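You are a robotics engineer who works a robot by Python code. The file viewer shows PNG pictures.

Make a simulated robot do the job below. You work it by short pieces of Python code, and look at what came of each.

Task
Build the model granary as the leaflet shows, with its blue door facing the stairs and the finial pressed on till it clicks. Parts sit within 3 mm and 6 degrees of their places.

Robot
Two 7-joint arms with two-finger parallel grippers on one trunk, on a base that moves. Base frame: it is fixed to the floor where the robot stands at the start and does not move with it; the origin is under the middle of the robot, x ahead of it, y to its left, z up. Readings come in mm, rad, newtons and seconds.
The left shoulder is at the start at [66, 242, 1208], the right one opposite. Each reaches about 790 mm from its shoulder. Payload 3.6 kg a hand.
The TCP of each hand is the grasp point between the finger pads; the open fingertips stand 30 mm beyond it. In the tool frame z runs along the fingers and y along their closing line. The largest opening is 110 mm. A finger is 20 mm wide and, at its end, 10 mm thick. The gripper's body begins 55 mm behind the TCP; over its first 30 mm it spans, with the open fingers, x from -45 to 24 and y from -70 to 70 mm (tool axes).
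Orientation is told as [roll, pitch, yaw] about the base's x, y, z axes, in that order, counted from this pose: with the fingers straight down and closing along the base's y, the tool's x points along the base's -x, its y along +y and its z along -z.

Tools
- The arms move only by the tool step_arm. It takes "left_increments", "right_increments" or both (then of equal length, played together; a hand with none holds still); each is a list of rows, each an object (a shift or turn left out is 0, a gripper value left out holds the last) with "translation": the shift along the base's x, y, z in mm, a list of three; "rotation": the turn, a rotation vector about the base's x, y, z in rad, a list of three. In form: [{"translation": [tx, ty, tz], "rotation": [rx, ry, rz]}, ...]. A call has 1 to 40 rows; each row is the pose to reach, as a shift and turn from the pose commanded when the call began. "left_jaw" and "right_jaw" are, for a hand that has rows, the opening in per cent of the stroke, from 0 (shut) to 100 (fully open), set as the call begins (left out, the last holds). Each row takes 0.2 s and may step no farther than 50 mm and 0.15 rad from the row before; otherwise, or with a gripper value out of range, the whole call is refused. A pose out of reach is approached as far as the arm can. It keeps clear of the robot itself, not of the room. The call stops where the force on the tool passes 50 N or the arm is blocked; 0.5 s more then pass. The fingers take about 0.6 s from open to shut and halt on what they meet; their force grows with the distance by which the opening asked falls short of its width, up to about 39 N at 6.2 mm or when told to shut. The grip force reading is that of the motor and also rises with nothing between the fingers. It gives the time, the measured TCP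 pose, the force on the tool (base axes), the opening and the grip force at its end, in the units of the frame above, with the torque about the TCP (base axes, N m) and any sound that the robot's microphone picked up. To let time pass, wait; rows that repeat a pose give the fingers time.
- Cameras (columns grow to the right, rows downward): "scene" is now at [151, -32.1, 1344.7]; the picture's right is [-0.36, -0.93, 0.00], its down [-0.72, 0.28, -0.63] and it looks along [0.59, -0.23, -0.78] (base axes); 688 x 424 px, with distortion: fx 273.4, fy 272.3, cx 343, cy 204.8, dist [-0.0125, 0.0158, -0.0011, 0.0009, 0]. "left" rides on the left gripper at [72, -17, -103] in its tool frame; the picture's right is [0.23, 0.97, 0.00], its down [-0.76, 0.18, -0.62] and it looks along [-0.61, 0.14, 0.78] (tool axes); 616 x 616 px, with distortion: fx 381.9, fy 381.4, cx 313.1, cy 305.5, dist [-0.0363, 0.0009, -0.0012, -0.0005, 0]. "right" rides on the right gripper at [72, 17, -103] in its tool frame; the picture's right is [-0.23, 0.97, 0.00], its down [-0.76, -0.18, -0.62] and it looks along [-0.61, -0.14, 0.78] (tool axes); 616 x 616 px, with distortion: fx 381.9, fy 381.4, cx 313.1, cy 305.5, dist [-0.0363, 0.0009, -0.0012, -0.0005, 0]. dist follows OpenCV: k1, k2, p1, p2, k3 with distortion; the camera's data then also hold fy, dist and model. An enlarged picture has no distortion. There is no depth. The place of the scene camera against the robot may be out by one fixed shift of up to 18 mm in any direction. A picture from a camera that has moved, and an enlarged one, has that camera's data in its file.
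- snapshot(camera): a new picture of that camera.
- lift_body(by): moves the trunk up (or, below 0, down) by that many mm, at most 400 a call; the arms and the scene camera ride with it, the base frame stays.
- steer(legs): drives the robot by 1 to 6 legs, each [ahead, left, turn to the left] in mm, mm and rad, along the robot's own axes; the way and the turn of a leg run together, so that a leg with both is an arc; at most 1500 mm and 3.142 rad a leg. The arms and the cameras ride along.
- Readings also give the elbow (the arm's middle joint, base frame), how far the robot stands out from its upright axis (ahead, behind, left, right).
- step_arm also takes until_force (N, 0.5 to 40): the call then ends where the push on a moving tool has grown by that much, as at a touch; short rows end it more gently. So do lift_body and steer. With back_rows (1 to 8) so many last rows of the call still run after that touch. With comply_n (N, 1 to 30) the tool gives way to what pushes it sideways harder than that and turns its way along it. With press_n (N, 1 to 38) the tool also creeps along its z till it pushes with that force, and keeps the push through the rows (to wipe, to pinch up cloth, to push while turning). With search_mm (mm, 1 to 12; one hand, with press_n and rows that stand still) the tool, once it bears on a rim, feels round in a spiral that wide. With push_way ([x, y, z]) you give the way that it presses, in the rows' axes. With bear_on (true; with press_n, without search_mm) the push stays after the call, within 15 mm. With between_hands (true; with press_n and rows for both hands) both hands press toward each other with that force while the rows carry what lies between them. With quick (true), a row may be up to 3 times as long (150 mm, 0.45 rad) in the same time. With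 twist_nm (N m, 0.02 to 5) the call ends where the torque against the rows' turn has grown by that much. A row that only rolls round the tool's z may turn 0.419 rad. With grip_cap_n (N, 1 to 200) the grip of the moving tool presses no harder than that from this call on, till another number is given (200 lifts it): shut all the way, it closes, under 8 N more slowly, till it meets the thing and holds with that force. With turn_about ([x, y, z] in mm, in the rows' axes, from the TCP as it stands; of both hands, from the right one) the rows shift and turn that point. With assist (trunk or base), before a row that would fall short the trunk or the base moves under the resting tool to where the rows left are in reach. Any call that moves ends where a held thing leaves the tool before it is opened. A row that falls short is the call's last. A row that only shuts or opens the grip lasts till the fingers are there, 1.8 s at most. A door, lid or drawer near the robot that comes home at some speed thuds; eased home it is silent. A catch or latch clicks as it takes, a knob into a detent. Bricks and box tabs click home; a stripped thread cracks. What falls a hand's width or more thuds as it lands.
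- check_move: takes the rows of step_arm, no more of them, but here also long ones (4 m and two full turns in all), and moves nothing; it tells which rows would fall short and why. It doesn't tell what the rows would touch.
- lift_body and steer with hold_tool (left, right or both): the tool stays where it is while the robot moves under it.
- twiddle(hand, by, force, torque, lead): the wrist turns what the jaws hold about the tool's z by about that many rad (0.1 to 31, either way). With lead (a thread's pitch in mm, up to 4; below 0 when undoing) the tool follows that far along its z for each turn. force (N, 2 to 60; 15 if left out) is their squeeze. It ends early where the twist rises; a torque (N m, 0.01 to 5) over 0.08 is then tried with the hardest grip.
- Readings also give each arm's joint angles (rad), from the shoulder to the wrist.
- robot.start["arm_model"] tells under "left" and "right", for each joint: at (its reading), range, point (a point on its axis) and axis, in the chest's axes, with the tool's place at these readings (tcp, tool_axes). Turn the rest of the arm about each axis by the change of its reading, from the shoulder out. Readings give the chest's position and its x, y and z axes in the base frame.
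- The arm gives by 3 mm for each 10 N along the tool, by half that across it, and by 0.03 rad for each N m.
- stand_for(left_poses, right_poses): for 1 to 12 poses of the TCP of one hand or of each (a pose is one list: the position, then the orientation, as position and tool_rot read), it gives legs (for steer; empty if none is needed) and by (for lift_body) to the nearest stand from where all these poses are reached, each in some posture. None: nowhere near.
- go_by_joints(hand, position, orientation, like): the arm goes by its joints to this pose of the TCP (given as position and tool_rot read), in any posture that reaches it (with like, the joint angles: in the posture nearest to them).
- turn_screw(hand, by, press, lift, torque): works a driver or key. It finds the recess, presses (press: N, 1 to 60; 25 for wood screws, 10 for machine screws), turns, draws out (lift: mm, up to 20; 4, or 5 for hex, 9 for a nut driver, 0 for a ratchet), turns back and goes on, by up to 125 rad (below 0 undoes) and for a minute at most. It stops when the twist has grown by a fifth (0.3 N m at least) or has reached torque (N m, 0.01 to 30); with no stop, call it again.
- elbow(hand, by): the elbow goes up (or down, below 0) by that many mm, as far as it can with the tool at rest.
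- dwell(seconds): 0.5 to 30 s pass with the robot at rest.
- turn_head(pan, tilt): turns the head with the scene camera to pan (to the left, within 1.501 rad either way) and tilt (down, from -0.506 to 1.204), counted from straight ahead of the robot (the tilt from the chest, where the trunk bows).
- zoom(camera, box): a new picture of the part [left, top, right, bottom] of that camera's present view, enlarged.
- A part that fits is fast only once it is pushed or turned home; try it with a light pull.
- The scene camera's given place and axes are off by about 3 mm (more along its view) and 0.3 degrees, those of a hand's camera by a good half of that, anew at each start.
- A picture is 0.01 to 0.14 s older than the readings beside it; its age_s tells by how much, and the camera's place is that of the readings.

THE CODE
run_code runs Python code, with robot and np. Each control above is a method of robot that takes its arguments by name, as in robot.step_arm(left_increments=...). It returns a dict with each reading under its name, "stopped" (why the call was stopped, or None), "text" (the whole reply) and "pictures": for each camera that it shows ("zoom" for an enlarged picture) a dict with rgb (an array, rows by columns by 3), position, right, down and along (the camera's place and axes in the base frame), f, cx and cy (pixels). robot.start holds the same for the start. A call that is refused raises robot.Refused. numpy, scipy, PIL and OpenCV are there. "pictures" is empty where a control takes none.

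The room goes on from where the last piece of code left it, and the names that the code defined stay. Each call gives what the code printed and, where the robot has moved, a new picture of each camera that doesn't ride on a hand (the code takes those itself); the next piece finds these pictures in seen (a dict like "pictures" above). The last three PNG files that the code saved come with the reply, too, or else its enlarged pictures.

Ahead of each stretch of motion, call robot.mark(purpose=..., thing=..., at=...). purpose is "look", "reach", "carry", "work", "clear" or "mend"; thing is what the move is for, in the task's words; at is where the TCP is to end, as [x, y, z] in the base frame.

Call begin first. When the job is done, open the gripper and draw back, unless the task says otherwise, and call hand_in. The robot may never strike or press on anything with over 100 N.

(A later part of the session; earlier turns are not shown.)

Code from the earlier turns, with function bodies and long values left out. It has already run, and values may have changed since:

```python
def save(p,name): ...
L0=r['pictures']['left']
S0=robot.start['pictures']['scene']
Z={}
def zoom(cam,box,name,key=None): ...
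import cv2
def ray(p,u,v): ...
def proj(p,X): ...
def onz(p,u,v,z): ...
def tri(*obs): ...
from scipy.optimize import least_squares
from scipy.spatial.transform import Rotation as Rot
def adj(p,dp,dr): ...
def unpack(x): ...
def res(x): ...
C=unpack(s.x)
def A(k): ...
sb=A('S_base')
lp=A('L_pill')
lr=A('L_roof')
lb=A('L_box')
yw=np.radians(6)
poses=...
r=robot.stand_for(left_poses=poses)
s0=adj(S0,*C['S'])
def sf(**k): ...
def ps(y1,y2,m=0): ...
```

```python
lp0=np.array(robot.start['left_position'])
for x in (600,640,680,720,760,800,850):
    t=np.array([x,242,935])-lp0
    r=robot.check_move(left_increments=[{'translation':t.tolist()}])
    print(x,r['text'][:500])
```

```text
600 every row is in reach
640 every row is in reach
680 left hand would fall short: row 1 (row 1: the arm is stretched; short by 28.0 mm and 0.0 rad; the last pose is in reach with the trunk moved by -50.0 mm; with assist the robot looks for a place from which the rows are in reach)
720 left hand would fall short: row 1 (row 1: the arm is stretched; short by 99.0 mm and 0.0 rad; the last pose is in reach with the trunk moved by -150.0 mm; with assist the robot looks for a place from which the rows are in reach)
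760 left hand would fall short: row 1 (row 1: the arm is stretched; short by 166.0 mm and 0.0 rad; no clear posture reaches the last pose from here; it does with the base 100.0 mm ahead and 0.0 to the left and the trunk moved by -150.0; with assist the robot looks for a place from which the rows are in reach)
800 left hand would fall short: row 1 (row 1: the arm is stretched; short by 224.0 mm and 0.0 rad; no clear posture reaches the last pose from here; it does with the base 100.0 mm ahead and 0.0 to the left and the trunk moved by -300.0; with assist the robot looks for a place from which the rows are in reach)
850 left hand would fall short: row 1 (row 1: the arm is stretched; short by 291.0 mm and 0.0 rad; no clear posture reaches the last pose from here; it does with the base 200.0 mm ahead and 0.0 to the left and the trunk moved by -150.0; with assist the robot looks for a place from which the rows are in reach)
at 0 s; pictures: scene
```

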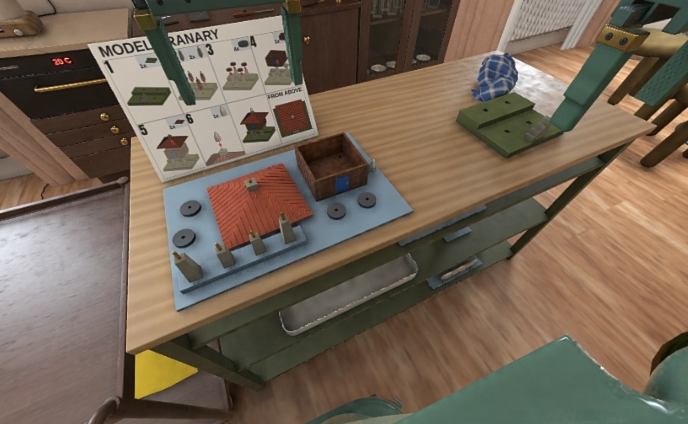

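```python
AM=robot.start['arm_model']
def fk(hand,q):
    m=AM[hand]; R=np.eye(3); t=np.zeros(3); pts=[]
    for i in range(7):
        a=np.array(m['axis'][i]); a=a/np.linalg.norm(a); p=np.array(m['point'][i])
        pts.append(R@p+t)
        Ri=Rot.from_rotvec(a*(q[i]-m['at'][i])).as_matrix()
        t=R@(p-Ri@p)+t; R=R@Ri
    return R@np.array(m['tcp'])+t, R@np.array(m['tool_axes']).T, pts
RD=np.diag([-1.,1,-1])
def toolR(rpy): return Rot.from_euler('xyz',rpy).as_matrix()@RD
def chest(x,y,h,lift):
    b=np.radians(7.3)-lift*0.4/360
    Rz=Rot.from_euler('z',h).as_matrix()
    return np.array([x,y,0])+Rz@np.array([46-0.4*lift,0,1210+lift]), Rz@Rot.from_euler('y',b).as_matrix()
def ik(hand,ch,pos,R,q0,w=0.02):
    lim=np.array(AM[hand]['range']); mid=lim.mean(1); hr=(lim[:,1]-lim[:,0])/2
    def f(q):
        p,Rr,_=fk(hand,q)
        return np.r_[(ch[1]@p+ch[0]-pos),300*Rot.from_matrix(ch[1]@Rr@R.T).as_rotvec(),w*10*(q-q0),w*20*((q-mid)/hr)**5]
    s=least_squares(f,np.clip(q0,lim[:,0]+1e-3,lim[:,1]-1e-3),bounds=(lim[:,0],lim[:,1]))
    return s.x,np.linalg.norm(s.fun[:6])
np.set_printoptions(precision=2,suppress=True,linewidth=170)
q0=np.array(AM['left']['at'])
def study(x,y,hd,lift,q0=q0):
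    h=np.radians(hd); ch=chest(x,y,h,lift)
    start=np.array([x,y,0])+Rot.from_euler('z',h).apply([474,-39,1198+lift])
    way=[('start',start,h),('P1',[462,-41,935],yw),('FR',[593,-790,935],yw),('P4',[447,137,935],yw),('FL',[584,-700,935],yw),('P2',[457,18,915],yw),('BR',[683,-781,935],yw),('D2',[624,144,882],yw),('BRd',[683,-781,970],yw),('D4',[502,-231,882],yw),('roof',[633,-740,1100],yw)]
    q=q0.copy(); print('stand',x,y,hd,lift,'shoulder',ch[1]@np.array(AM['left']['point'][1])+ch[0])
    pp,yy=np.array(way[0][1]),way[0][2]
    for n,p,ya in way:
        p=np.array(p,float); worst=0
        for s_ in np.linspace(0,1,7)[1:]:
            q,e=ik('left',ch,pp+(p-pp)*s_+[0,0,100*np.sin(np.pi*s_)*(n!='start')],toolR([0,0,yy+(ya-yy)*s_]),q); worst=max(worst,e)
        pts=fk('left',q)[2]
        print('  ',n,q,round(e,1),round(worst,1),'elbow',(ch[1]@pts[3]+ch[0]).round())
        pp,yy=p,ya
study(140,-440,-45,-100)
study(150,-490,-30,-130)
```

```text
stand 140 -440 -45 -100 shoulder [ 385.29 -343.19 1105.59]
   start [ 2.22  0.06 -1.51  1.39  2.7  -2.14  2.11] 0.0 0.0 elbow [ 581. -552. 1232.]
   P1 [ 2.01  2.57 -1.43  1.96  2.83 -2.86  1.57] 144.1 180.9 elbow [ 351.  -35. 1061.]
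   FR [-1.15  2.57  1.4   1.73  2.19 -1.63  2.51] 66.6 77.4 elbow [ 682. -434. 1151.]
   P4 [ 2.26  2.57 -0.97  1.07  2.05 -2.86  0.37] 59.6 129.2 elbow [ 356.  -45. 1013.]
   FL [-1.07  2.57  1.3   1.85  2.26 -1.67  2.62] 0.0 128.2 elbow [ 679. -430. 1170.]
   P2 [ 2.11  2.57 -1.38  1.44  2.58 -2.86  1.  ] 139.3 139.3 elbow [ 355.  -39. 1037.]
   BR [-1.15  2.57  1.36  1.48  2.23 -1.67  2.28] 49.8 92.4 elbow [ 682. -434. 1149.]
   D2 [-0.8   0.74  1.79  1.09  1.82 -2.38  0.33] 0.0 0.0 elbow [ 418.  -48. 1005.]
   BRd [-1.15  2.57  1.46  1.46  2.28 -1.8   2.33] 49.0 49.0 elbow [ 682. -434. 1152.]
   D4 [ 0.28  2.55 -1.56  2.51  2.86 -0.18 -0.3 ] 64.8 77.0 elbow [ 519. -195. 1347.]
   roof [-0.94  2.57  1.57  1.54  2.63 -2.15  2.63] 34.3 78.7 elbow [ 670. -422. 1211.]
stand 150 -490 -30 -130 shoulder [ 372.13 -338.93 1074.96]
   start [ 2.27  0.07 -1.51  1.44  2.71 -2.12  2.14] 0.0 0.0 elbow [ 616. -486. 1206.]
   P1 [ 2.11  2.57 -1.35  2.12  2.86 -2.86  1.46] 55.9 142.1 elbow [ 262.  -52. 1016.]
   FR [-1.15  2.57  1.54  1.93  2.15 -1.59  2.45] 134.9 134.9 elbow [ 683. -350. 1115.]
   P4 [ 2.16  2.57 -1.24  1.47  2.4  -2.74  0.59] 0.0 39.1 elbow [ 263.  -53. 1008.]
   FL [-1.15  2.57  1.56  2.    2.25 -1.77  2.6 ] 62.5 62.5 elbow [ 683. -350. 1115.]
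   P2 [ 2.16  2.57 -1.38  1.86  2.71 -2.86  1.16] 54.1 54.1 elbow [ 265.  -53. 1003.]
   BR [-1.15  2.57  1.51  1.73  2.16 -1.63  2.27] 119.6 119.6 elbow [ 683. -350. 1114.]
   D2 [ 1.86  2.13 -1.58  1.08  2.17 -1.92  0.2 ] 0.0 0.0 elbow [ 390.  -26. 1072.]
   BRd [-1.13  2.57  1.57  1.71  2.23 -1.72  2.3 ] 121.3 121.3 elbow [ 682. -350. 1122.]
   D4 [ 0.61  2.57 -1.21  2.51  2.26 -0.69  0.61] 61.7 61.7 elbow [ 406. -136. 1311.]
   roof [-0.82  2.57  1.57  1.74  2.61 -1.91  2.44] 105.4 105.4 elbow [ 658. -336. 1202.]
at 0 s; pictures: none, as the robot has not moved
```

```python
import time
def fkJ(hand,q):
    m=AM[hand]; R=np.eye(3); t=np.zeros(3); pts=[];axs=[]
    for i in range(7):
        a=AX[hand][i]; p=PT[hand][i]
        pts.append(R@p+t); axs.append(R@a)
        th=q[i]-m['at'][i]; K=KK[hand][i]
        Ri=np.eye(3)+np.sin(th)*K+(1-np.cos(th))*K@K
        t=R@(p-Ri@p)+t; R=R@Ri
    P=R@np.array(m['tcp'])+t; pts=np.array(pts);axs=np.array(axs)
    J=np.vstack([np.cross(axs,P-pts).T,300*axs.T])
    return P,R@np.array(m['tool_axes']).T,J,pts
AX={h:[np.array(a)/np.linalg.norm(a) for a in AM[h]['axis']] for h in AM}
PT={h:[np.array(a) for a in AM[h]['point']] for h in AM}
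KK={h:[np.array([[0,-a[2],a[1]],[a[2],0,-a[0]],[-a[1],a[0],0]]) for a in AX[h]] for h in AM}
LIM=np.array(AM['left']['range'])
def ik2(hand,ch,pos,R,q,n=40,center=0.0):
    pc=ch[1].T@(np.array(pos)-ch[0]); Rc=ch[1].T@R; q=q.copy()
    mid=LIM.mean(1); hr=(LIM[:,1]-LIM[:,0])/2
    for i in range(n):
        P,Rr,J,pts=fkJ(hand,q)
        e=np.r_[pc-P,300*cv2.Rodrigues(Rc@Rr.T)[0].ravel()]
        Jp=J.T@np.linalg.inv(J@J.T+100*np.eye(6))
        dq=Jp@e
        if center and i<n-5: dq+=(np.eye(7)-Jp@J)@(-center*((q-mid)/hr)**7)
        dq*=min(1,0.4/(np.abs(dq).max()+1e-9))
        q=np.clip(q+dq,LIM[:,0],LIM[:,1])
        if not center and np.linalg.norm(e)<0.3: break
    return q,np.linalg.norm(e),ch[1]@pts[3]+ch[0]
rng=np.random.default_rng(0)
def best(hand,ch,pos,ya,N=14):
    out=[]
    for i in range(N):
        q,e,el=ik2(hand,ch,pos,toolR([0,0,ya]),rng.uniform(LIM[:,0],LIM[:,1]),n=50,center=0.4)
        if e<2: out.append((np.minimum(q-LIM[:,0],LIM[:,1]-q).min(),q,el))
    out.sort(key=lambda a:-a[0]); u=[]
    for o in out:
        if all(np.abs(o[1]-v[1]).max()>1.2 for v in u): u.append(o)
    return u
t=time.time()
for hand,st in [('left',(150,-490,-30,-100)),('right',(150,-200,30,-100))]:
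    ch=chest(st[0],st[1],np.radians(st[2]),st[3]); print(hand,st,ch[1]@PT[hand][1]+ch[0])
    for n,p in [('P4',[447,137,935]),('P1',[462,-41,935]),('D2',[624,144,882]),('D4',[502,-231,882]),('mid',[560,-350,1020]),('FL',[584,-700,935]),('BR',[683,-781,935]),('roof',[633,-740,1100])]:
        for m,q,el in best(hand,ch,p,yw): print('  ',n,round(m,2),q,el.round())
print(time.time()-t)
```

```text
left (150, -490, -30, -100) [ 361.88 -333.01 1105.59]
   P4 0.79 [ 2.18  1.18  1.32  1.51 -1.16 -1.79 -1.51] [ 585. -117. 1146.]
   P4 0.77 [2.19 1.17 1.32 1.51 0.87 1.78 0.53] [ 585. -117. 1148.]
   P4 0.21 [ 0.5   2.36 -2.07  1.51 -0.12  0.97  1.5 ] [ 424.  -94. 1298.]
   P4 0.11 [-1.04  0.54  1.78  1.51  2.23 -2.45  0.41] [ 244.  -50. 1039.]
   P1 0.25 [1.99 0.69 1.46 2.26 0.91 1.79 0.26] [ 661. -250. 1148.]
   P1 0.06 [-1.09  0.34  1.69  2.26  2.42 -2.38  0.97] [ 188.  -81. 1042.]
   P1 0.05 [-0.65  2.51 -1.77  2.26 -1.53 -1.24 -1.89] [ 620. -243. 1259.]
   P1 0.04 [-1.11  0.34  1.69  2.26 -2.49  2.35  2.33] [ 186.  -80. 1046.]
   D2 0.86 [1.66 1.07 1.7  1.08 1.04 1.86 1.03] [ 612. -145. 1084.]
   D2 0.86 [ 1.57  1.06  1.7   1.08 -0.81 -1.93 -0.89] [ 610. -145. 1072.]
   D2 0.47 [-0.68  1.    1.5   1.08  1.86 -2.29  0.34] [ 404.  -36. 1017.]
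   D2 0.45 [ 1.96  2.11 -1.69  1.08  2.1  -1.87  0.19] [ 387.  -22. 1082.]
   D2 0.16 [-0.99  1.02  1.47  1.08 -2.5   2.03  2.04] [ 389.  -25. 1056.]
   FL 0.72 [ 2.02  0.32 -1.76  1.75 -1.91  1.7  -1.63] [ 656. -422. 1164.]
   BR 0.46 [ 1.94  0.06 -1.75  1.03 -1.93  1.8  -2.13] [ 626. -498. 1142.]
   BR 0.07 [ 1.47 -0.09 -0.78  1.03  2.79  2.68 -2.86] [ 595. -525. 1022.]
   roof 0.56 [ 2.32  0.15 -1.76  1.24 -1.73  2.02 -2.13] [ 610. -454. 1254.]
   roof 0.14 [ 2.26  0.16 -1.66  1.24  2.72 -2.11  2.43] [ 617. -455. 1240.]
right (150, -200, 30, -100) [ 361.7  -356.64 1105.68]
   P4 0.17 [ 2.   -0.23 -1.71  1.37  2.32 -1.72  2.52] [ 566. -125. 1159.]
   P4 0.17 [ 2.01 -0.23 -1.71  1.37 -1.87  1.71 -1.68] [ 565. -125. 1160.]
   P1 0.34 [ 2.03  0.28 -1.7   2.17 -1.93  1.67 -1.36] [ 651. -255. 1171.]
   P1 0.34 [ 2.36  0.19 -1.97  2.17  2.25 -1.24  2.55] [ 613. -249. 1258.]
   D2 0.27 [ 1.69 -0.14 -1.48  0.9   2.04 -1.93  2.07] [ 589. -143. 1073.]
   D2 0.26 [ 1.85 -0.15 -1.8   0.9  -1.91  1.7  -2.22] [ 589. -141. 1111.]
   FL 0.67 [ 2.15  0.63  1.54  1.84 -1.32 -1.59 -1.56] [ 656. -427. 1186.]
   FL 0.16 [ 1.54  2.41 -1.49  1.84  2.25 -1.7   0.37] [ 300. -658. 1164.]
   FL 0.15 [-1.    0.76  1.61  1.84  2.33 -2.43  0.78] [ 311. -659. 1039.]
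   FL 0.09 [ 0.49  2.48 -1.49  1.84 -0.69  0.83  2.21] [ 422. -571. 1327.]
   FL 0.06 [-1.09  0.76  1.61  1.84 -2.53  2.3   2.16] [ 305. -661. 1057.]
   FL 0.05 [-0.46  2.51 -1.56  1.84 -1.92 -1.07 -1.53] [ 596. -460. 1286.]
   BR 0.56 [ 1.79  2.01 -1.5   1.17  2.21 -1.99  0.24] [ 418. -665. 1109.]
   BR 0.53 [ 1.3   2.03 -1.4   1.17 -1.76  1.68  2.18] [ 424. -658. 1165.]
   BR 0.4 [-0.76  1.14  1.5   1.17  2.08 -2.42  0.45] [ 434. -656. 1047.]
   BR 0.35 [-0.25  2.21 -1.4   1.17  0.06  1.22  1.55] [ 565. -547. 1249.]
   BR 0.32 [-0.54  2.24 -1.45  1.17 -1.99 -1.35 -1.06] [ 599. -523. 1225.]
   BR 0.01 [-0.32  1.11  1.41  1.17  2.67  2.85  1.26] [ 461. -637. 1008.]
   roof 0.53 [2.43 0.67 1.15 1.35 0.41 2.05 0.72] [ 623. -454. 1249.]
   roof 0.23 [ 1.07  2.33 -1.    1.35 -1.78  2.04  2.07] [ 366. -634. 1251.]
   roof 0.16 [ 1.19  2.28 -0.96  1.35  2.7  -2.2   0.43] [ 367. -646. 1226.]
   roof 0.03 [-0.49  2.54 -1.87  1.35  0.3   1.82  0.95] [ 595. -453. 1291.]
8.519002199172974
at 0 s; pictures: none, as the robot has not moved
```

```python
from scipy.interpolate import PchipInterpolator
from scipy.spatial.transform import Slerp
ST={'r':robot.start}
def upd(r):
    if 'left_position' in r: ST['r']=r
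    return r
def pose(h='left'):
    r=ST['r']; return np.array(r[h+'_position'],float), Rot.from_euler('xyz',r[h+'_tool_rot'])
def show(r,h='left'):
    print('stop:',r.get('stopped'),'| t',r['clock'],'pos',r[h+'_position'],'rot deg',np.degrees(r[h+'_tool_rot']).round(2).tolist(),'F',r[h+'_contact_force'],'M',r[h+'_moment'],'gap',r[h+'_finger_gap'],'gf',r[h+'_finger_force'])
    print('   q',r[h+'_joint angles'],'elbow',r[h+'_elbow'],'chest',r['chest position'],'base',r['robot x, y, heading'])
    known=set(robot.start)
    for k,v in r.items():
        if k not in known: print('   ',k,':',v)
def plan(wps,yaw=None,rpy=None,vmax=42,acc=14,vend=None,h='left'):
    p0,R0=pose(h)
    P=np.vstack([p0,np.array(wps,float).reshape(-1,3)])
    d=np.r_[0,np.cumsum(np.maximum(np.linalg.norm(np.diff(P,axis=0),axis=1),1e-3))]
    f=PchipInterpolator(d,P,axis=0) if len(P)>2 else (lambda s:P[0]+np.outer(s/d[-1],P[1]-P[0]))
    ss=np.linspace(0,d[-1],600); Q=f(ss); L=np.r_[0,np.cumsum(np.linalg.norm(np.diff(Q,axis=0),axis=1))]
    if yaw is not None: rpy=[0,0,yaw]
    rv=(Rot.from_euler('xyz',rpy)*R0.inv()).as_rotvec() if rpy is not None else np.zeros(3)
    n=1
    while True:
        i=np.arange(1,n+1); v=np.minimum(vmax,np.minimum(acc*i,acc*(n+1-i)*0.75))
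        if v.sum()>=L[-1] and np.linalg.norm(rv)*v.max()/v.sum()<0.14: break
        n+=1
    s=np.cumsum(v)/v.sum()
    return [{'translation':(np.array([np.interp(a*L[-1],L,Q[:,k]) for k in range(3)])-p0).tolist(),'rotation':(rv*a).tolist()} for a in s]
def go(wps,yaw=None,rpy=None,jaw=None,vmax=42,acc=14,check=False,**kw):
    rows=plan(wps,yaw,rpy,vmax,acc)
    if check:
        t=robot.check_move(left_increments=rows)['text']
        if 'every row is in reach' not in t: print('NOT MOVED:',t); return None
    if jaw is not None: kw['left_jaw']=jaw/1.1
    r=upd(robot.step_arm(left_increments=rows,**kw)); show(r); return r
def snap(cam,name=None,key=None):
    r=robot.snapshot(camera=cam); p=r['pictures'][cam]
    if name: save(p,name)
    if key: Z[key]=p
    return p
def zat(cam,X,half,name=None,key=None,base=None):
    b=base or snap(cam); u,v=proj(b,X); H,W=b['rgb'].shape[:2]; hw=half*W/H
    box=[max(0,u-hw),max(0,v-half),min(W,u+hw),min(H,v+half)]
    p=robot.zoom(camera=cam,box=[int(round(a)) for a in box])['pictures']['zoom']
    p['tcp']=pose()
    if name: save(p,name)
    if key: Z[key]=p
    return p
robot.mark(purpose='reach',thing='tall pillar',at=[446,136,915])
r=go([[452,110,1050],[446,136,1000]],yaw=np.radians(6),jaw=48,check=True)
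print(r['text'])
b=snap('left','a.png','L1')
zat('left',[446,136,905],60,'b.png','L1_P4',b)
zoom('scene',[130,35,240,115],'c.png');
```

```text
stop: None | t 2.4 pos [443.8, 136.0, 1000.1] rot deg [-0.06, 0.06, 5.9] F [0.7, 0.0, -0.4] M [-0.04, -0.02, 0.02] gap 48.0 gf 0.0
   q [1.742, 0.634, -1.688, 1.915, 2.126, -1.777, 1.936] elbow [333.2, 402.6, 1219.8] chest [47.1, 0.8, 1211.3] base [1.8, 1.3, 0.0]
    left joints allow a turn about the tool's z of : [5.411, -1.571]
clock: 2.4
left_position: [443.8, 136.0, 1000.1]
left_tool_rot: [-0.001, 0.001, 0.103]
left_contact_force: [0.7, 0.0, -0.4]
left_moment: [-0.04, -0.02, 0.02]
left_finger_gap: 48.0
left_finger_force: 0.0
left_joint angles: [1.742, 0.634, -1.688, 1.915, 2.126, -1.777, 1.936]
left_elbow: [333.2, 402.6, 1219.8]
right_position: [287.4, -377.8, 1197.9]
right_tool_rot: [0.0, -0.001, 0.001]
right_contact_force: [-0.7, 0.1, -0.3]
right_moment: [-0.03, 0.0, 0.01]
right_finger_gap: 109.9
right_finger_force: 0.0
right_joint angles: [0.487, 2.4, -0.145, 2.234, 2.854, -1.609, 0.826]
right_elbow: [11.2, -457.0, 1432.5]
left joints allow a turn about the tool's z of: [5.411, -1.571]
trunk travel left (down, up): [-323.0, 440.0]
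robot x, y, heading: [1.8, 1.3, 0.0]
stands out: [498.0, 270.0, 466.0, 531.0]
chest position: [47.1, 0.8, 1211.3]
chest axes: [[0.992, 0.0, -0.1262], [0.0, 1.0, 0.0001], [0.1262, -0.0001, 0.992]]
head pan, tilt: [-0.374, 0.89]
c.png (420, 688, 3) {'position': [150.3, -32.0, 1346.4], 'right': [-0.3644, -0.9312, 0.0001], 'down': [-0.7242, 0.2834, -0.6286], 'along': [0.5854, -0.2291, -0.7777], 'f': 1427.6, 'cx': 1171.1, 'cy': 890.7, 'age_s': 0.125}
at 2 s; pictures: scene, a.png, b.png, c.png
```

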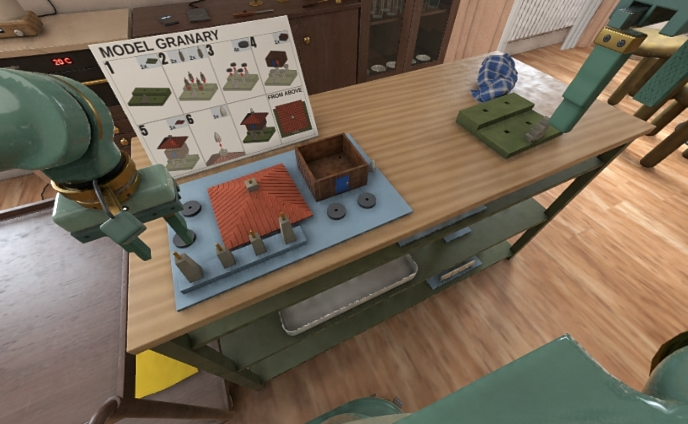

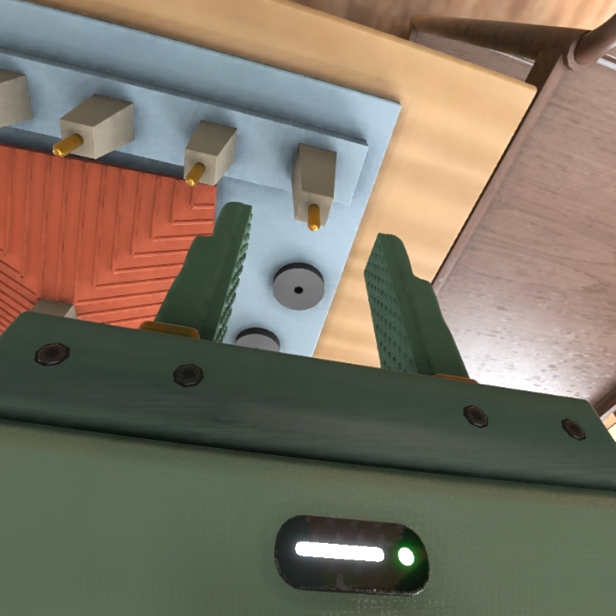

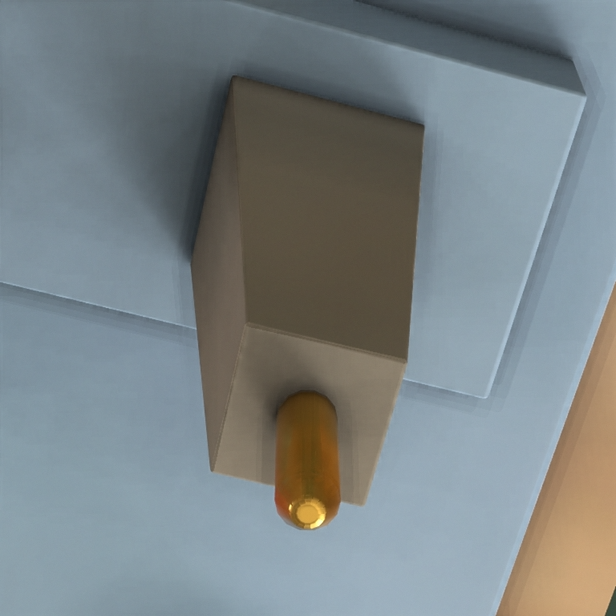

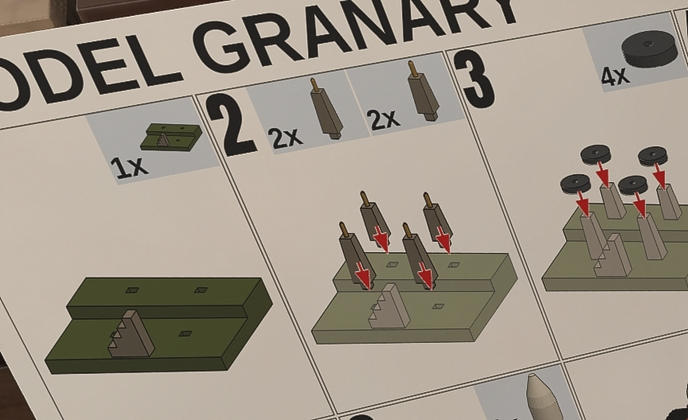

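```python
def camtool(p,r):
    R=toolR(r['left_tool_rot']); return R.T@(np.array(p['position'])-r['left_position']), (R.T@np.array([p['right'],p['down'],p['along']]).T).T.round(4).tolist()
print(camtool(L0,robot.start)); print(camtool(Z['L1'],ST['r']))
for n,a,b_ in [('pin',(543,348),(308,514)),('baseFR',(458,270),(234,76)),('baseFL',(506,277),(424,126)),('baseBR',(440,321),(191,263)),('topFR',(517,313),(247,324)),('topFL',(551,318),(407,361)),('topBL',(536,358),(364,505)),('topBR',(500,353),(211,470)),('rack2',(548,264),(586,96))]:
    print(n,*tri((Z['L_pill'],*a),(Z['L1_P4'],*b_)))
zat('left',[455,45,905],100,'a.png','L1_P23',Z['L1'])
p=robot.zoom(camera='left',box=[190,170,430,410])['pictures']['zoom']; Z['L1_f']=p; save(p,'b.png')
zat('left',[580,150,860],70,'c.png','L1_D',Z['L1']);
```

```text
(array([  73.32,  -17.83, -101.4 ]), [[0.2257, 0.9742, 0.0004], [-0.762, 0.1768, -0.6229], [-0.6068, 0.1403, 0.7823]])
(array([  72.45,  -18.26, -101.41]), [[0.2286, 0.9736, -0.0006], [-0.761, 0.1783, -0.6238], [-0.6072, 0.1431, 0.7816]])
pin [448.82 136.51 943.31] [1.19 1.19]
baseFR [438.09 123.98 859.86] [0.77 0.77]
baseFL [435.8  147.2  860.22] [0.97 0.97]
baseBR [459.87 125.29 862.75] [1.14 1.14]
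topFR [441.29 128.15 925.23] [0.68 0.68]
topFL [440.17 143.73 923.64] [0.93 0.93]
topBL [454.95 144.79 925.83] [0.65 0.65]
topBR [456.71 129.42 925.05] [0.62 0.62]
rack2 [426.77 164.76 857.43] [1.07 1.07]
at 2 s; pictures: a.png, b.png, c.png
```

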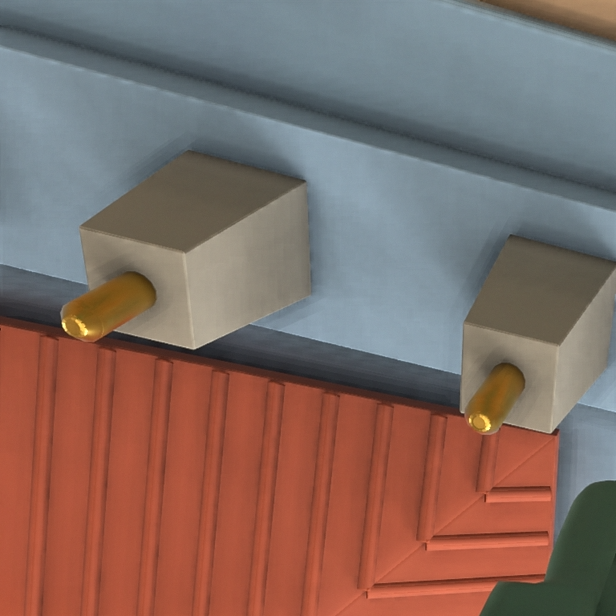

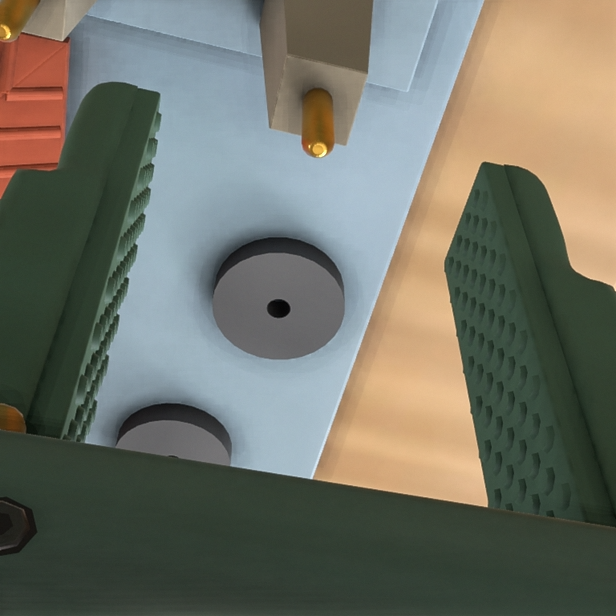

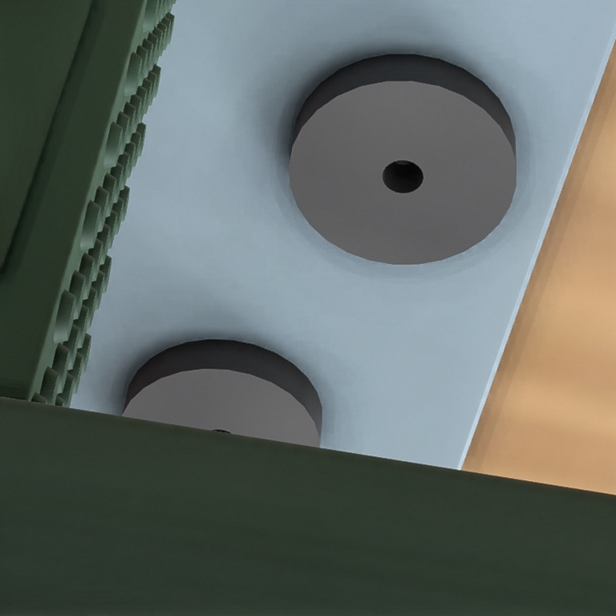

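```python
def intool(p,tcp=None):
    P,R=tcp or p['tcp']; M=R.as_matrix()@RD; q=dict(p)
    q['position']=M.T@(np.array(p['position'])-P)
    for k in('right','down','along'): q[k]=M.T@np.array(p[k])
    return q
t=intool(Z['L1_f'],pose())
for uv in [(484,162),(446,262),(159,92)]: print(onz(t,*uv,30))
print(tri((Z['L_pill'],243,292),(Z['L1_P23'],77,326)),tri((Z['L_pill'],386,314),(Z['L1_P23'],481,422)),tri((Z['L_pill'],414,500),(Z['L1_D'],403,176)))
p=robot.zoom(camera='left',box=[200,180,280,260])['pictures']['zoom']; p['tcp']=pose(); Z['L1_fl']=p; save(p,'a.png')
p=robot.zoom(camera='left',box=[345,215,425,295])['pictures']['zoom']; p['tcp']=pose(); Z['L1_fr']=p; save(p,'b.png')
p=robot.zoom(camera='scene',box=[115,205,205,290])['pictures']['zoom']; Z['S1_f']=p; save(p,'c.png')
```

```text
[10.8  22.26 30.  ]
[-7.64 22.28 30.  ]
[ 10.74 -26.71  30.  ]
(array([459.53,  17.11, 924.58]), array([0.82, 0.82])) (array([454.22,  76.88, 924.43]), array([1.09, 1.09])) (array([547.52, 157.94, 854.7 ]), array([0.9, 0.9]))
at 2 s; pictures: a.png, b.png, c.png
```

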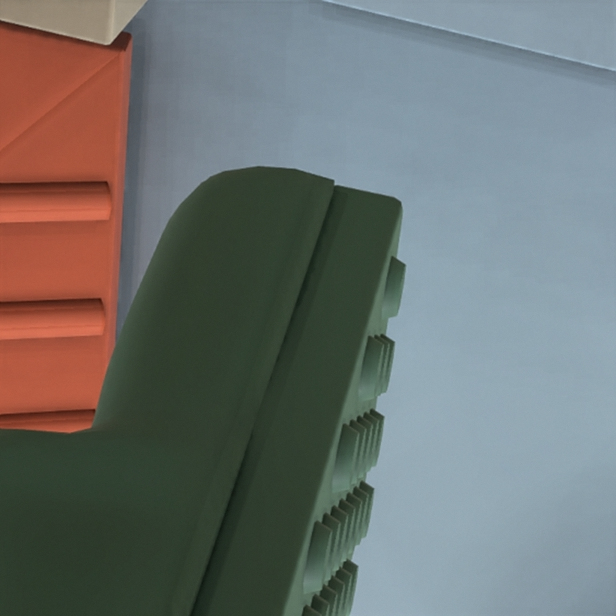

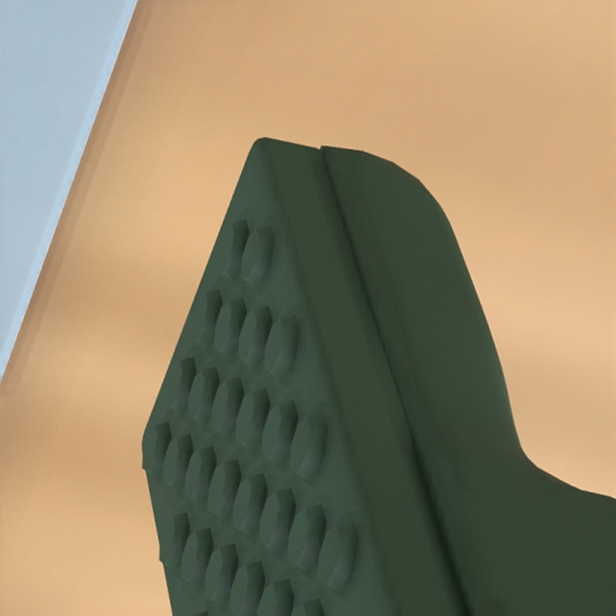

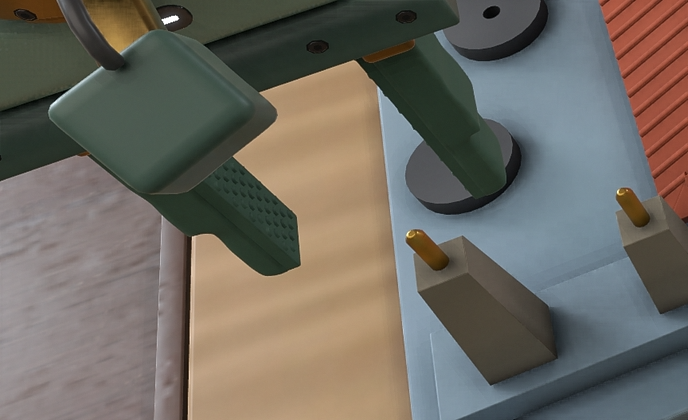

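```python
CAL=[]
def logcal():
    p=snap('left'); c=camtool(p,ST['r']); CAL.append(c); print('cam in tool',c[0],c[1][2]); return p
robot.mark(purpose='reach',thing='tall pillar',at=[449.7,138.5,912])
r=go([[449.5,138.3,965],[449.7,138.5,912]],yaw=np.radians(5),vmax=25,acc=10)
b=logcal(); Z['L2']=b; save(b,'a.png')
zat('left',[449,137,905],90,'b.png','L2_P4',b)
p=robot.zoom(camera='scene',box=[135,225,225,310])['pictures']['zoom']; Z['S2_f']=p; save(p,'c.png')
```

```text
stop: None | t 4.0 pos [451.8, 138.9, 911.8] rot deg [0.0, -0.11, 4.81] F [-0.3, -1.0, -0.2] M [-0.02, -0.04, -0.01] gap 48.0 gf 0.0
   q [1.534, 0.611, -1.702, 1.833, 1.881, -1.665, 1.836] elbow [332.5, 398.8, 1158.9] chest [47.3, 0.3, 1209.9] base [1.8, 1.3, 0.0]
    left joints allow a turn about the tool's z of : [5.061, -1.222]
cam in tool [  72.49  -18.37 -102.95] [-0.607, 0.1411, 0.782]
at 4 s; pictures: scene, a.png, b.png, c.png
```

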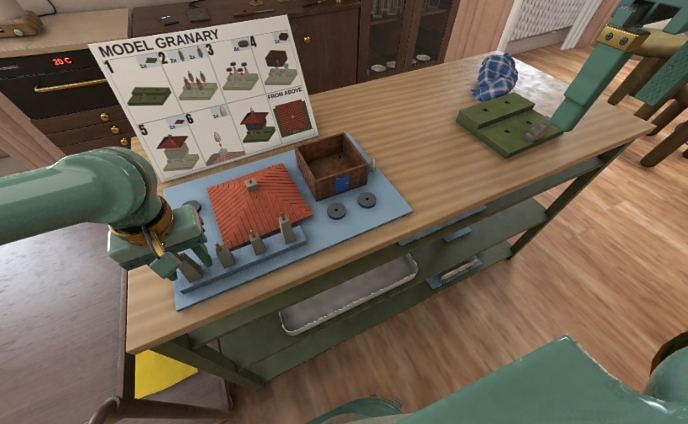

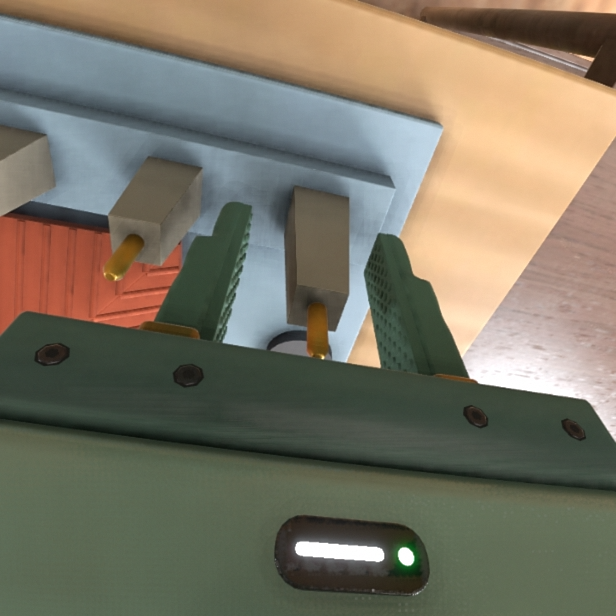

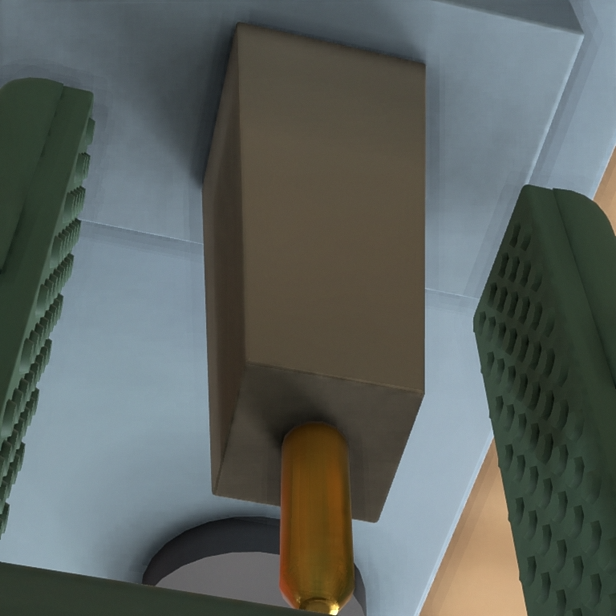

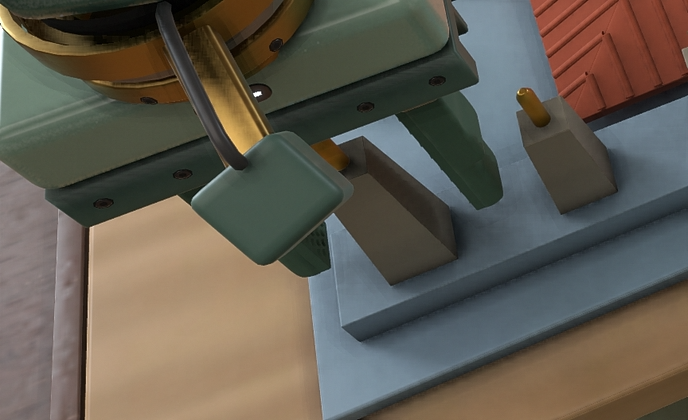

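```python
def pillar_pts(c,yaw,wb,wt,h,hp=18,tilt=(0,0)):
    R=Rot.from_euler('z',yaw).as_matrix()@Rot.from_rotvec([tilt[0],tilt[1],0]).as_matrix(); o={}
    for n,(sx,sy) in {'FR':(-1,-1),'FL':(-1,1),'BL':(1,1),'BR':(1,-1)}.items():
        o['b'+n]=c+R@np.array([sx*wb/2,sy*wb/2,0]); o['t'+n]=c+R@np.array([sx*wt/2,sy*wt/2,h])
    o['pin']=c+R@np.array([0,0,h+hp]); return o
ob={'L_pill':dict(pin=(543,348),bFR=(458,270),bFL=(506,277),bBR=(440,321),tFR=(517,313),tFL=(551,318),tBL=(536,358),tBR=(500,353),rack2=(548,264),p3=(386,314),p2=(243,292),d1=(414,500),tray=(590,204)),
'L1_P4':dict(pin=(308,514),bFR=(234,76),bFL=(424,126),bBR=(191,263),tFR=(247,324),tFL=(407,361),tBL=(364,505),tBR=(211,470),rack2=(586,96)),
'L1_P23':dict(p2=(77,326),p3=(481,422)),'L1_D':dict(d1=(403,176)),'L1':dict(tray=(400.5,103)),'L2':dict(tray=(442,126),p3=(112,275)),
'L2_P4':dict(bFR=(238,23),bFL=(426,64),bBR=(202,188),tFR=(246,361),tFL=(424,393),tBL=(378,522),tBR=(213,494),rack2=(584,35))}
grp={'L_pill':0,'L1_P4':1,'L1_P23':1,'L1_D':1,'L1':1,'L2':2,'L2_P4':2}
free=['rack2','p3','p2','d1','tray']
def res(x):
    m=pillar_pts(x[:3],*x[3:8]); 
    for i,n in enumerate(free): m[n]=x[26+3*i:29+3*i]
    r=[]
    for k,o in ob.items():
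        g=grp[k]; p=adj(Z[k],x[8+6*g:11+6*g],x[11+6*g:14+6*g])
        for n,uv in o.items(): r+=list((proj(p,m[n])-uv)/(1.0 if Z[k]['f']>400 else 0.7))
    for g in range(3): r+=list(x[8+6*g:11+6*g]/0.7)+list(x[11+6*g:14+6*g]/0.002)
    return np.array(r)
x0=np.r_[448,136,861,0.09,23,16,64,18,np.zeros(18),426,164,858,454,77,924,459,17,924,547,158,855,400,177,846]
s=least_squares(res,x0,x_scale='jac'); x=s.x
print(x[:3],np.degrees(x[3]),x[4:8]); 
for g in range(3): print(x[8+6*g:11+6*g],np.degrees(x[11+6*g:14+6*g]))
print(x[26:].reshape(-1,3)); print(np.abs(s.fun).max(),np.sqrt(np.mean(s.fun**2)))
p2=adj(Z['L2_P4'],x[20:23],x[23:26])
print('pillar - camera',x[:3]-p2['position'])
for uv in [(527,184),(474,323),(93,92)]: print(onz(p2,*uv,p2['position'][2]-132.5)-p2['position'])
```

```text
[448.91 137.32 862.35] 4.858367439260461 [23.15 15.45 63.23 20.  ]
[0.5  0.67 0.51] [ 0.14 -0.11  0.01]
[ 0.2   0.13 -0.48] [ 0.13 -0.06 -0.04]
[-0.7  -0.8  -0.03] [ 0.13  0.03 -0.02]
[[427.24 165.   861.67]
 [454.84  78.17 925.64]
 [460.12  18.41 925.03]
 [548.51 159.19 854.9 ]
 [401.16 176.34 847.27]]
2.5198038501420683 0.8844503119854626
pillar - camera [  68.71   23.62 -152.22]
[  58.6    45.97 -132.5 ]
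[  77.93   47.58 -132.5 ]
[  62.95   -3.16 -132.5 ]
at 4 s; pictures: none, as the robot has not moved
```

```python
CMD={'p':np.array([451.9,138.5,911.9]),'R':Rot.from_euler('z',np.radians(5.0))}
def plan(wps,yaw=None,rpy=None,vmax=42,acc=14,minrows=1):
    p0,R0=CMD['p'],CMD['R']
    P=np.vstack([p0,np.array(wps,float).reshape(-1,3)])
    d=np.r_[0,np.cumsum(np.maximum(np.linalg.norm(np.diff(P,axis=0),axis=1),1e-3))]
    f=PchipInterpolator(d,P,axis=0) if len(P)>2 else (lambda s:P[0]+np.outer(s/d[-1],P[1]-P[0]))
    ss=np.linspace(0,d[-1],600); Q=f(ss); L=np.r_[0,np.cumsum(np.linalg.norm(np.diff(Q,axis=0),axis=1)+1e-9)]
    if yaw is not None: rpy=[0,0,yaw]
    rv=(Rot.from_euler('xyz',rpy)*R0.inv()).as_rotvec() if rpy is not None else np.zeros(3)
    n=minrows
    while True:
        i=np.arange(1,n+1); v=np.minimum(vmax,np.minimum(acc*i,acc*(n+1-i)*0.75))
        if v.sum()>=L[-1] and np.linalg.norm(rv)*v.max()/v.sum()<0.14: break
        n+=1
    s=np.cumsum(v)/v.sum()
    return [{'translation':(np.array([np.interp(a*L[-1],L,Q[:,k]) for k in range(3)])-p0).tolist(),'rotation':(rv*a).tolist()} for a in s]
def sync():
    CMD['p'],CMD['R']=pose()
def go(wps,yaw=None,rpy=None,jaw=None,vmax=42,acc=14,check=False,minrows=1,hold=0,**kw):
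    rows=plan(wps,yaw,rpy,vmax,acc,minrows); rows+= [rows[-1]]*hold
    if check:
        t=robot.check_move(left_increments=rows)['text']
        if 'every row is in reach' not in t: print('NOT MOVED:',t); raise SystemExit
    if jaw is not None: kw['left_jaw']=jaw/1.1
    r=upd(robot.step_arm(left_increments=rows,**kw)); show(r)
    CMD['p']=CMD['p']+rows[-1]['translation']; CMD['R']=Rot.from_rotvec(rows[-1]['rotation'])*CMD['R']
    print('   cmd',CMD['p'],'meas-cmd',pose()[0]-CMD['p'])
    extra=[l for l in r['text'].split('\n') if ':' not in l or l.split(':')[0] not in r]
    if extra: print('   TEXT',extra)
    return r
r=go([CMD['p']+[-1.7,1.4,0]],jaw=0,hold=3)
b=logcal(); zat('left',[449,137,905],90,'a.png','L3_P4',b)
robot.mark(purpose='carry',thing='tall pillar',at=[584,-701,975])
r=go([CMD['p']+[0,0,45],CMD['p']+[25,-20,135]],vmax=35,acc=8)
b=logcal(); Z['L4']=b
zat('left',CMD['p']+[0,0,-10],90,'b.png','L4_P4',b)
zat('scene',CMD['p']+[0,0,-35],36,'c.png','S4_P4');
```

```text
stop: None | t 4.9 pos [449.3, 139.9, 911.9] rot deg [-0.11, -0.11, 4.81] F [-0.4, -0.1, 1.4] M [-0.01, -0.06, 0.0] gap 20.0 gf 38.8
   q [1.534, 0.618, -1.702, 1.84, 1.878, -1.663, 1.836] elbow [331.4, 400.0, 1160.2] chest [47.2, 0.3, 1209.9] base [1.8, 1.3, 0.0]
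    left_mean force : [0.77, -0.04, 0.88]
    right_mean force : [0.08, 0.33, -0.17]
    left joints allow a turn about the tool's z of : [5.061, -1.222]
   cmd [450.2 139.9 911.9] meas-cmd [-0.9  0.   0. ]
cam in tool [  72.4   -17.48 -103.11] [-0.6063, 0.143, 0.7822]
stop: stopped in row 9 (left hand): the held thing left the tool; the commanded pose is now the measured one | t 7.4 pos [474.7, 120.2, 1045.7] rot deg [0.0, -0.11, 4.81] F [0.1, 0.3, 0.5] M [0.01, 0.01, 0.02] gap 0.0 gf 30.0
   q [1.84, 0.546, -1.662, 1.763, 2.272, -1.855, 1.883] elbow [344.1, 374.3, 1243.6] chest [47.3, 0.2, 1209.9] base [1.8, 1.3, 0.0]
    left joints allow a turn about the tool's z of : [5.411, -1.745]
    heard : thud
    stopped in row 9 (left hand) : the held thing left the tool; the commanded pose is now the measured one
   cmd [ 475.2  119.9 1046.9] meas-cmd [-0.5  0.3 -1.2]
cam in tool [  71.51  -17.44 -102.74] [-0.6052, 0.1428, 0.7831]
at 7 s; pictures: scene, a.png, b.png, c.png
```

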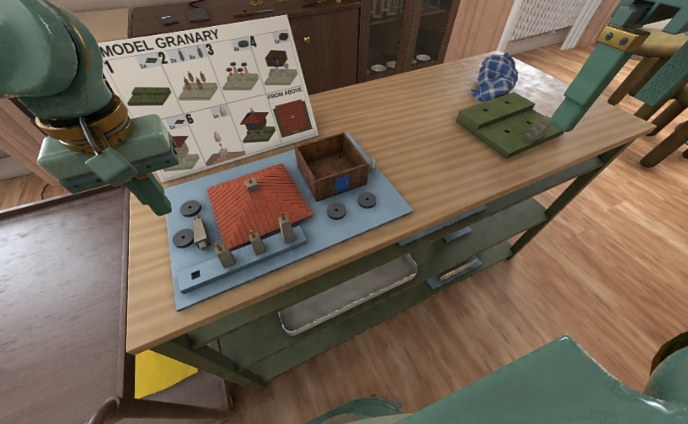

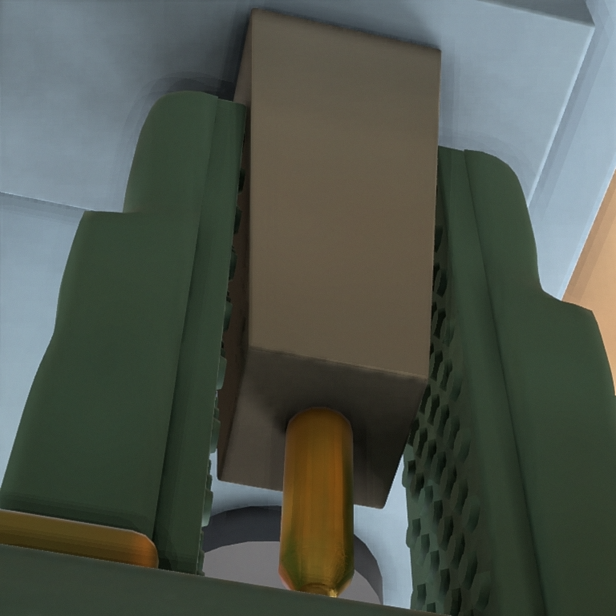

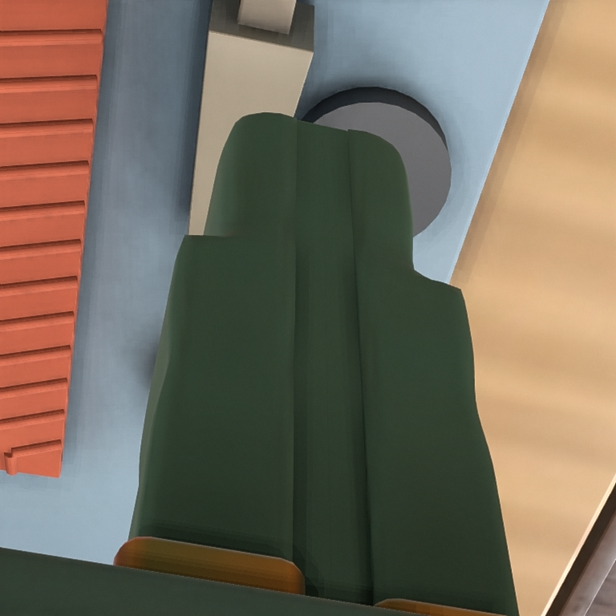

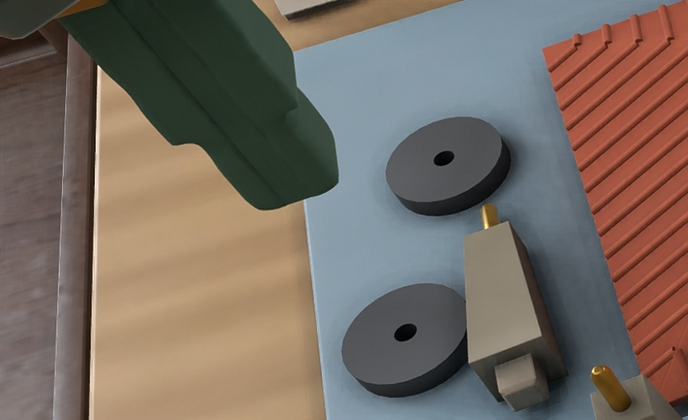

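```python
sync()
p=robot.zoom(camera='scene',box=[165,195,235,265])['pictures']['zoom']; Z['S5']=p; save(p,'a.png')
p=robot.zoom(camera='scene',box=[160,235,240,300])['pictures']['zoom']; Z['S5b']=p; save(p,'b.png')
p=robot.zoom(camera='left',box=[170,60,450,340])['pictures']['zoom']; p['tcp']=pose(); Z['L5']=p; save(p,'c.png')
print(p['position'],Z['S5']['position'])
```

```text
[ 404.7   96.8 1148.3] [ 150.9  -32.  1344.9]
at 7 s; pictures: a.png, b.png, c.png
```

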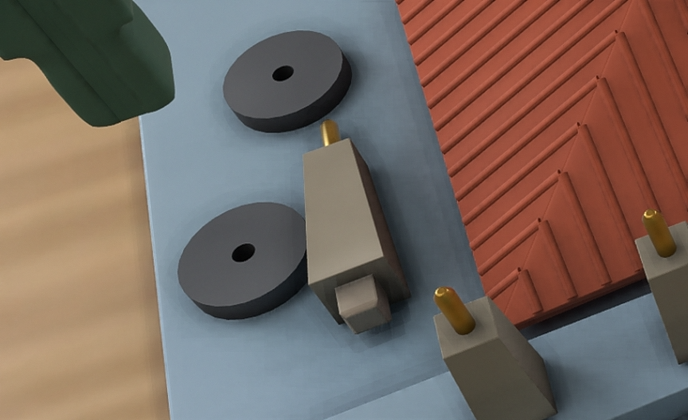

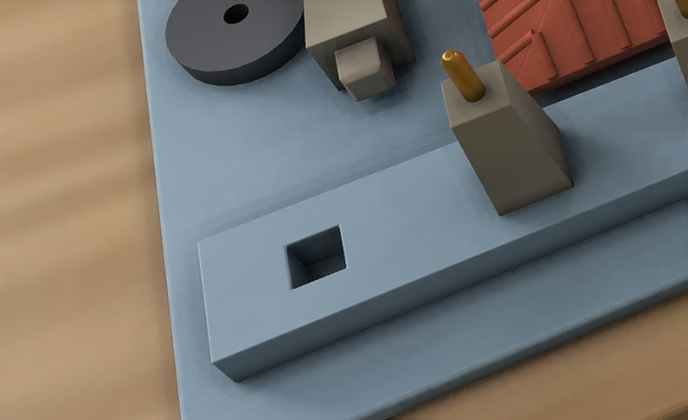

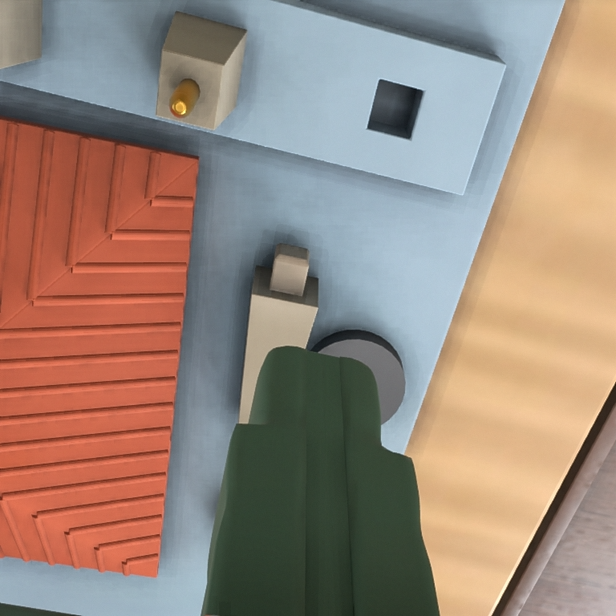

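```python
K0=dict(rack2=[427.24,165.0,861.67],p3=[454.84,78.17,925.64],p2=[460.12,18.41,925.03],d1=[548.51,159.19,854.9])
# scene shift for this stand from known points
def fitcam(p,pairs,sp=10,sr=0.004):
    def f(x):
        q=adj(p,x[:3],x[3:]); return np.r_[np.concatenate([proj(q,X)-uv for X,uv in pairs]),x[:3]/sp,x[3:]/sr]
    s=least_squares(f,np.zeros(6)); return adj(p,s.x[:3],s.x[3:]),s.x,s.fun[:-6]
def conv(a,b,uv):
    o,d=ray(a,*uv); return proj(b,np.array(b['position'])+d*500)
s5,x,f=fitcam(Z['S5'],[(K0['p3'],(444,292)),(K0['p2'],(651,214)),(K0['rack2'],conv(Z['S5b'],Z['S5'],(213,362))),([401.16,176.34,847.27],conv(Z['S_tl'],Z['S5'],(201,394)))])
print(x,f)
l5,x,f=fitcam(Z['L5'],[(K0['p3'],(179,109)),(K0['rack2'],(505,63))],0.7,0.002); print(x,f)
print('D1',onz(s5,243,252,856),'D2',onz(s5,283,73,856))
print('socket',[onz(l5,*a,862.2) for a in [(379,79),(424,91),(412,140),(367,128)]])
print('roof c',tri((l5,198,157),(s5,497,330)),onz(l5,159,576,861))
for n,a,b_ in [('baseTL',(318,307),(308,285)),('baseTR',(252,294),(388,254)),('baseBR',(256,267),(411,294)),('tenTL',(302,296),(336,287)),('tenTR',(271,290),(371,273))]: print(n,*tri((l5,*a),(s5,*b_)))
print([onz(s5,*a,847+15.5) for a in [(304,155),(349,139)]],onz(s5,328,123,853.5))
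print([onz(l5,*a,z) for a,z in [((308,266),864),((275,258),864),((308,247),853),((277,243),853)]])
```

```text
[  3.    -1.03 -19.93  -0.    -0.    -0.  ] [-1.77  0.17  1.61  0.39 -1.74  0.85  1.93 -1.37]
[-0.6  -0.43 -0.09  0.    0.   -0.  ] [-0.27 -1.44  0.2   1.42]
D1 [548.19 158.81 856.  ] D2 [625.43 143.47 856.  ]
socket [array([442.66, 129.76, 862.2 ]), array([441.45, 144.16, 862.2 ]), array([455.57, 145.91, 862.2 ]), array([456.7, 131. , 862.2])]
roof c (array([482.25,  81.43, 860.76]), array([0.5, 0.5])) [663.87 105.08 861.  ]
baseTL [514.09 133.27 871.57] [0.06 0.06]
baseTR [517.83 109.53 869.82] [0.81 0.81]
baseBR [515.78 109.71 848.61] [0.3 0.3]
tenTL [514.44 127.17 865.73] [0.33 0.33]
tenTR [515.62 116.1  865.99] [0.33 0.33]
[array([577.38, 135.5 , 862.5 ]), array([578.93, 120.48, 862.5 ])] [597.5 130.1 853.5]
[array([503.97, 126.4 , 864.  ]), array([504.81, 114.68, 864.  ]), array([501.31, 125.49, 853.  ]), array([503.34, 114.57, 853.  ])]
at 7 s; pictures: none, as the robot has not moved
```

```python
s0=adj(S0,np.array([2,-1,-18.]),np.zeros(3))
bl=onz(s0,163,182,843); br=onz(s0,318,137,843); print('leaflet bottom',bl,br,onz(L0,428,320,846),onz(L0,155,293,846))
e=(br-bl)/np.linalg.norm(br-bl)
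for uv,b_ in [((88,44),bl),((287,15),br)]:
    o,d=ray(s0,*uv); t=((b_-o)@e)/(d@e); print('top',o+t*d)
hd=np.radians(5.9); tl=np.radians(25)
ax=np.array([np.cos(hd),np.sin(hd),0])
Rp=Rot.from_euler('z',hd)*Rot.from_euler('y',tl)
print('tool z',Rp.as_matrix()@RD@[0,0,1], Rp.as_euler('xyz'))
tcp=np.array([515,121.5,847.2])+85.4*ax+[0,0,32.4]; print(tcp)
for dx in (0,-60,-90):
    r=robot.check_move(left_increments=[{'translation':(tcp+[dx,0,60]-CMD['p']).tolist(),'rotation':(Rp*CMD['R'].inv()).as_rotvec().tolist()},{'translation':(tcp+[dx,0,0]-CMD['p']).tolist(),'rotation':(Rp*CMD['R'].inv()).as_rotvec().tolist()}]); print(dx,r['text'])
```

```text
leaflet bottom [744.33 208.92 843.  ] [ 775.09 -199.97  843.  ] [739.9  207.27 846.  ] [ 782.77 -209.7   846.  ]
top [ 877.67  218.95 1105.99]
top [ 924.11 -188.76 1101.97]
tool z [-0.42 -0.04 -0.91] [0.   0.44 0.1 ]
[599.95 130.28 879.6 ]
0 left hand would fall short: row 1, 2 (row 1: the arm is stretched; short by 21.0 mm and 0.052 rad; the last pose is in reach with the trunk moved by -100.0 mm; with assist the robot looks for a place from which the rows are in reach)
-60 every row is in reach
-90 every row is in reach
at 7 s; pictures: scene
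```

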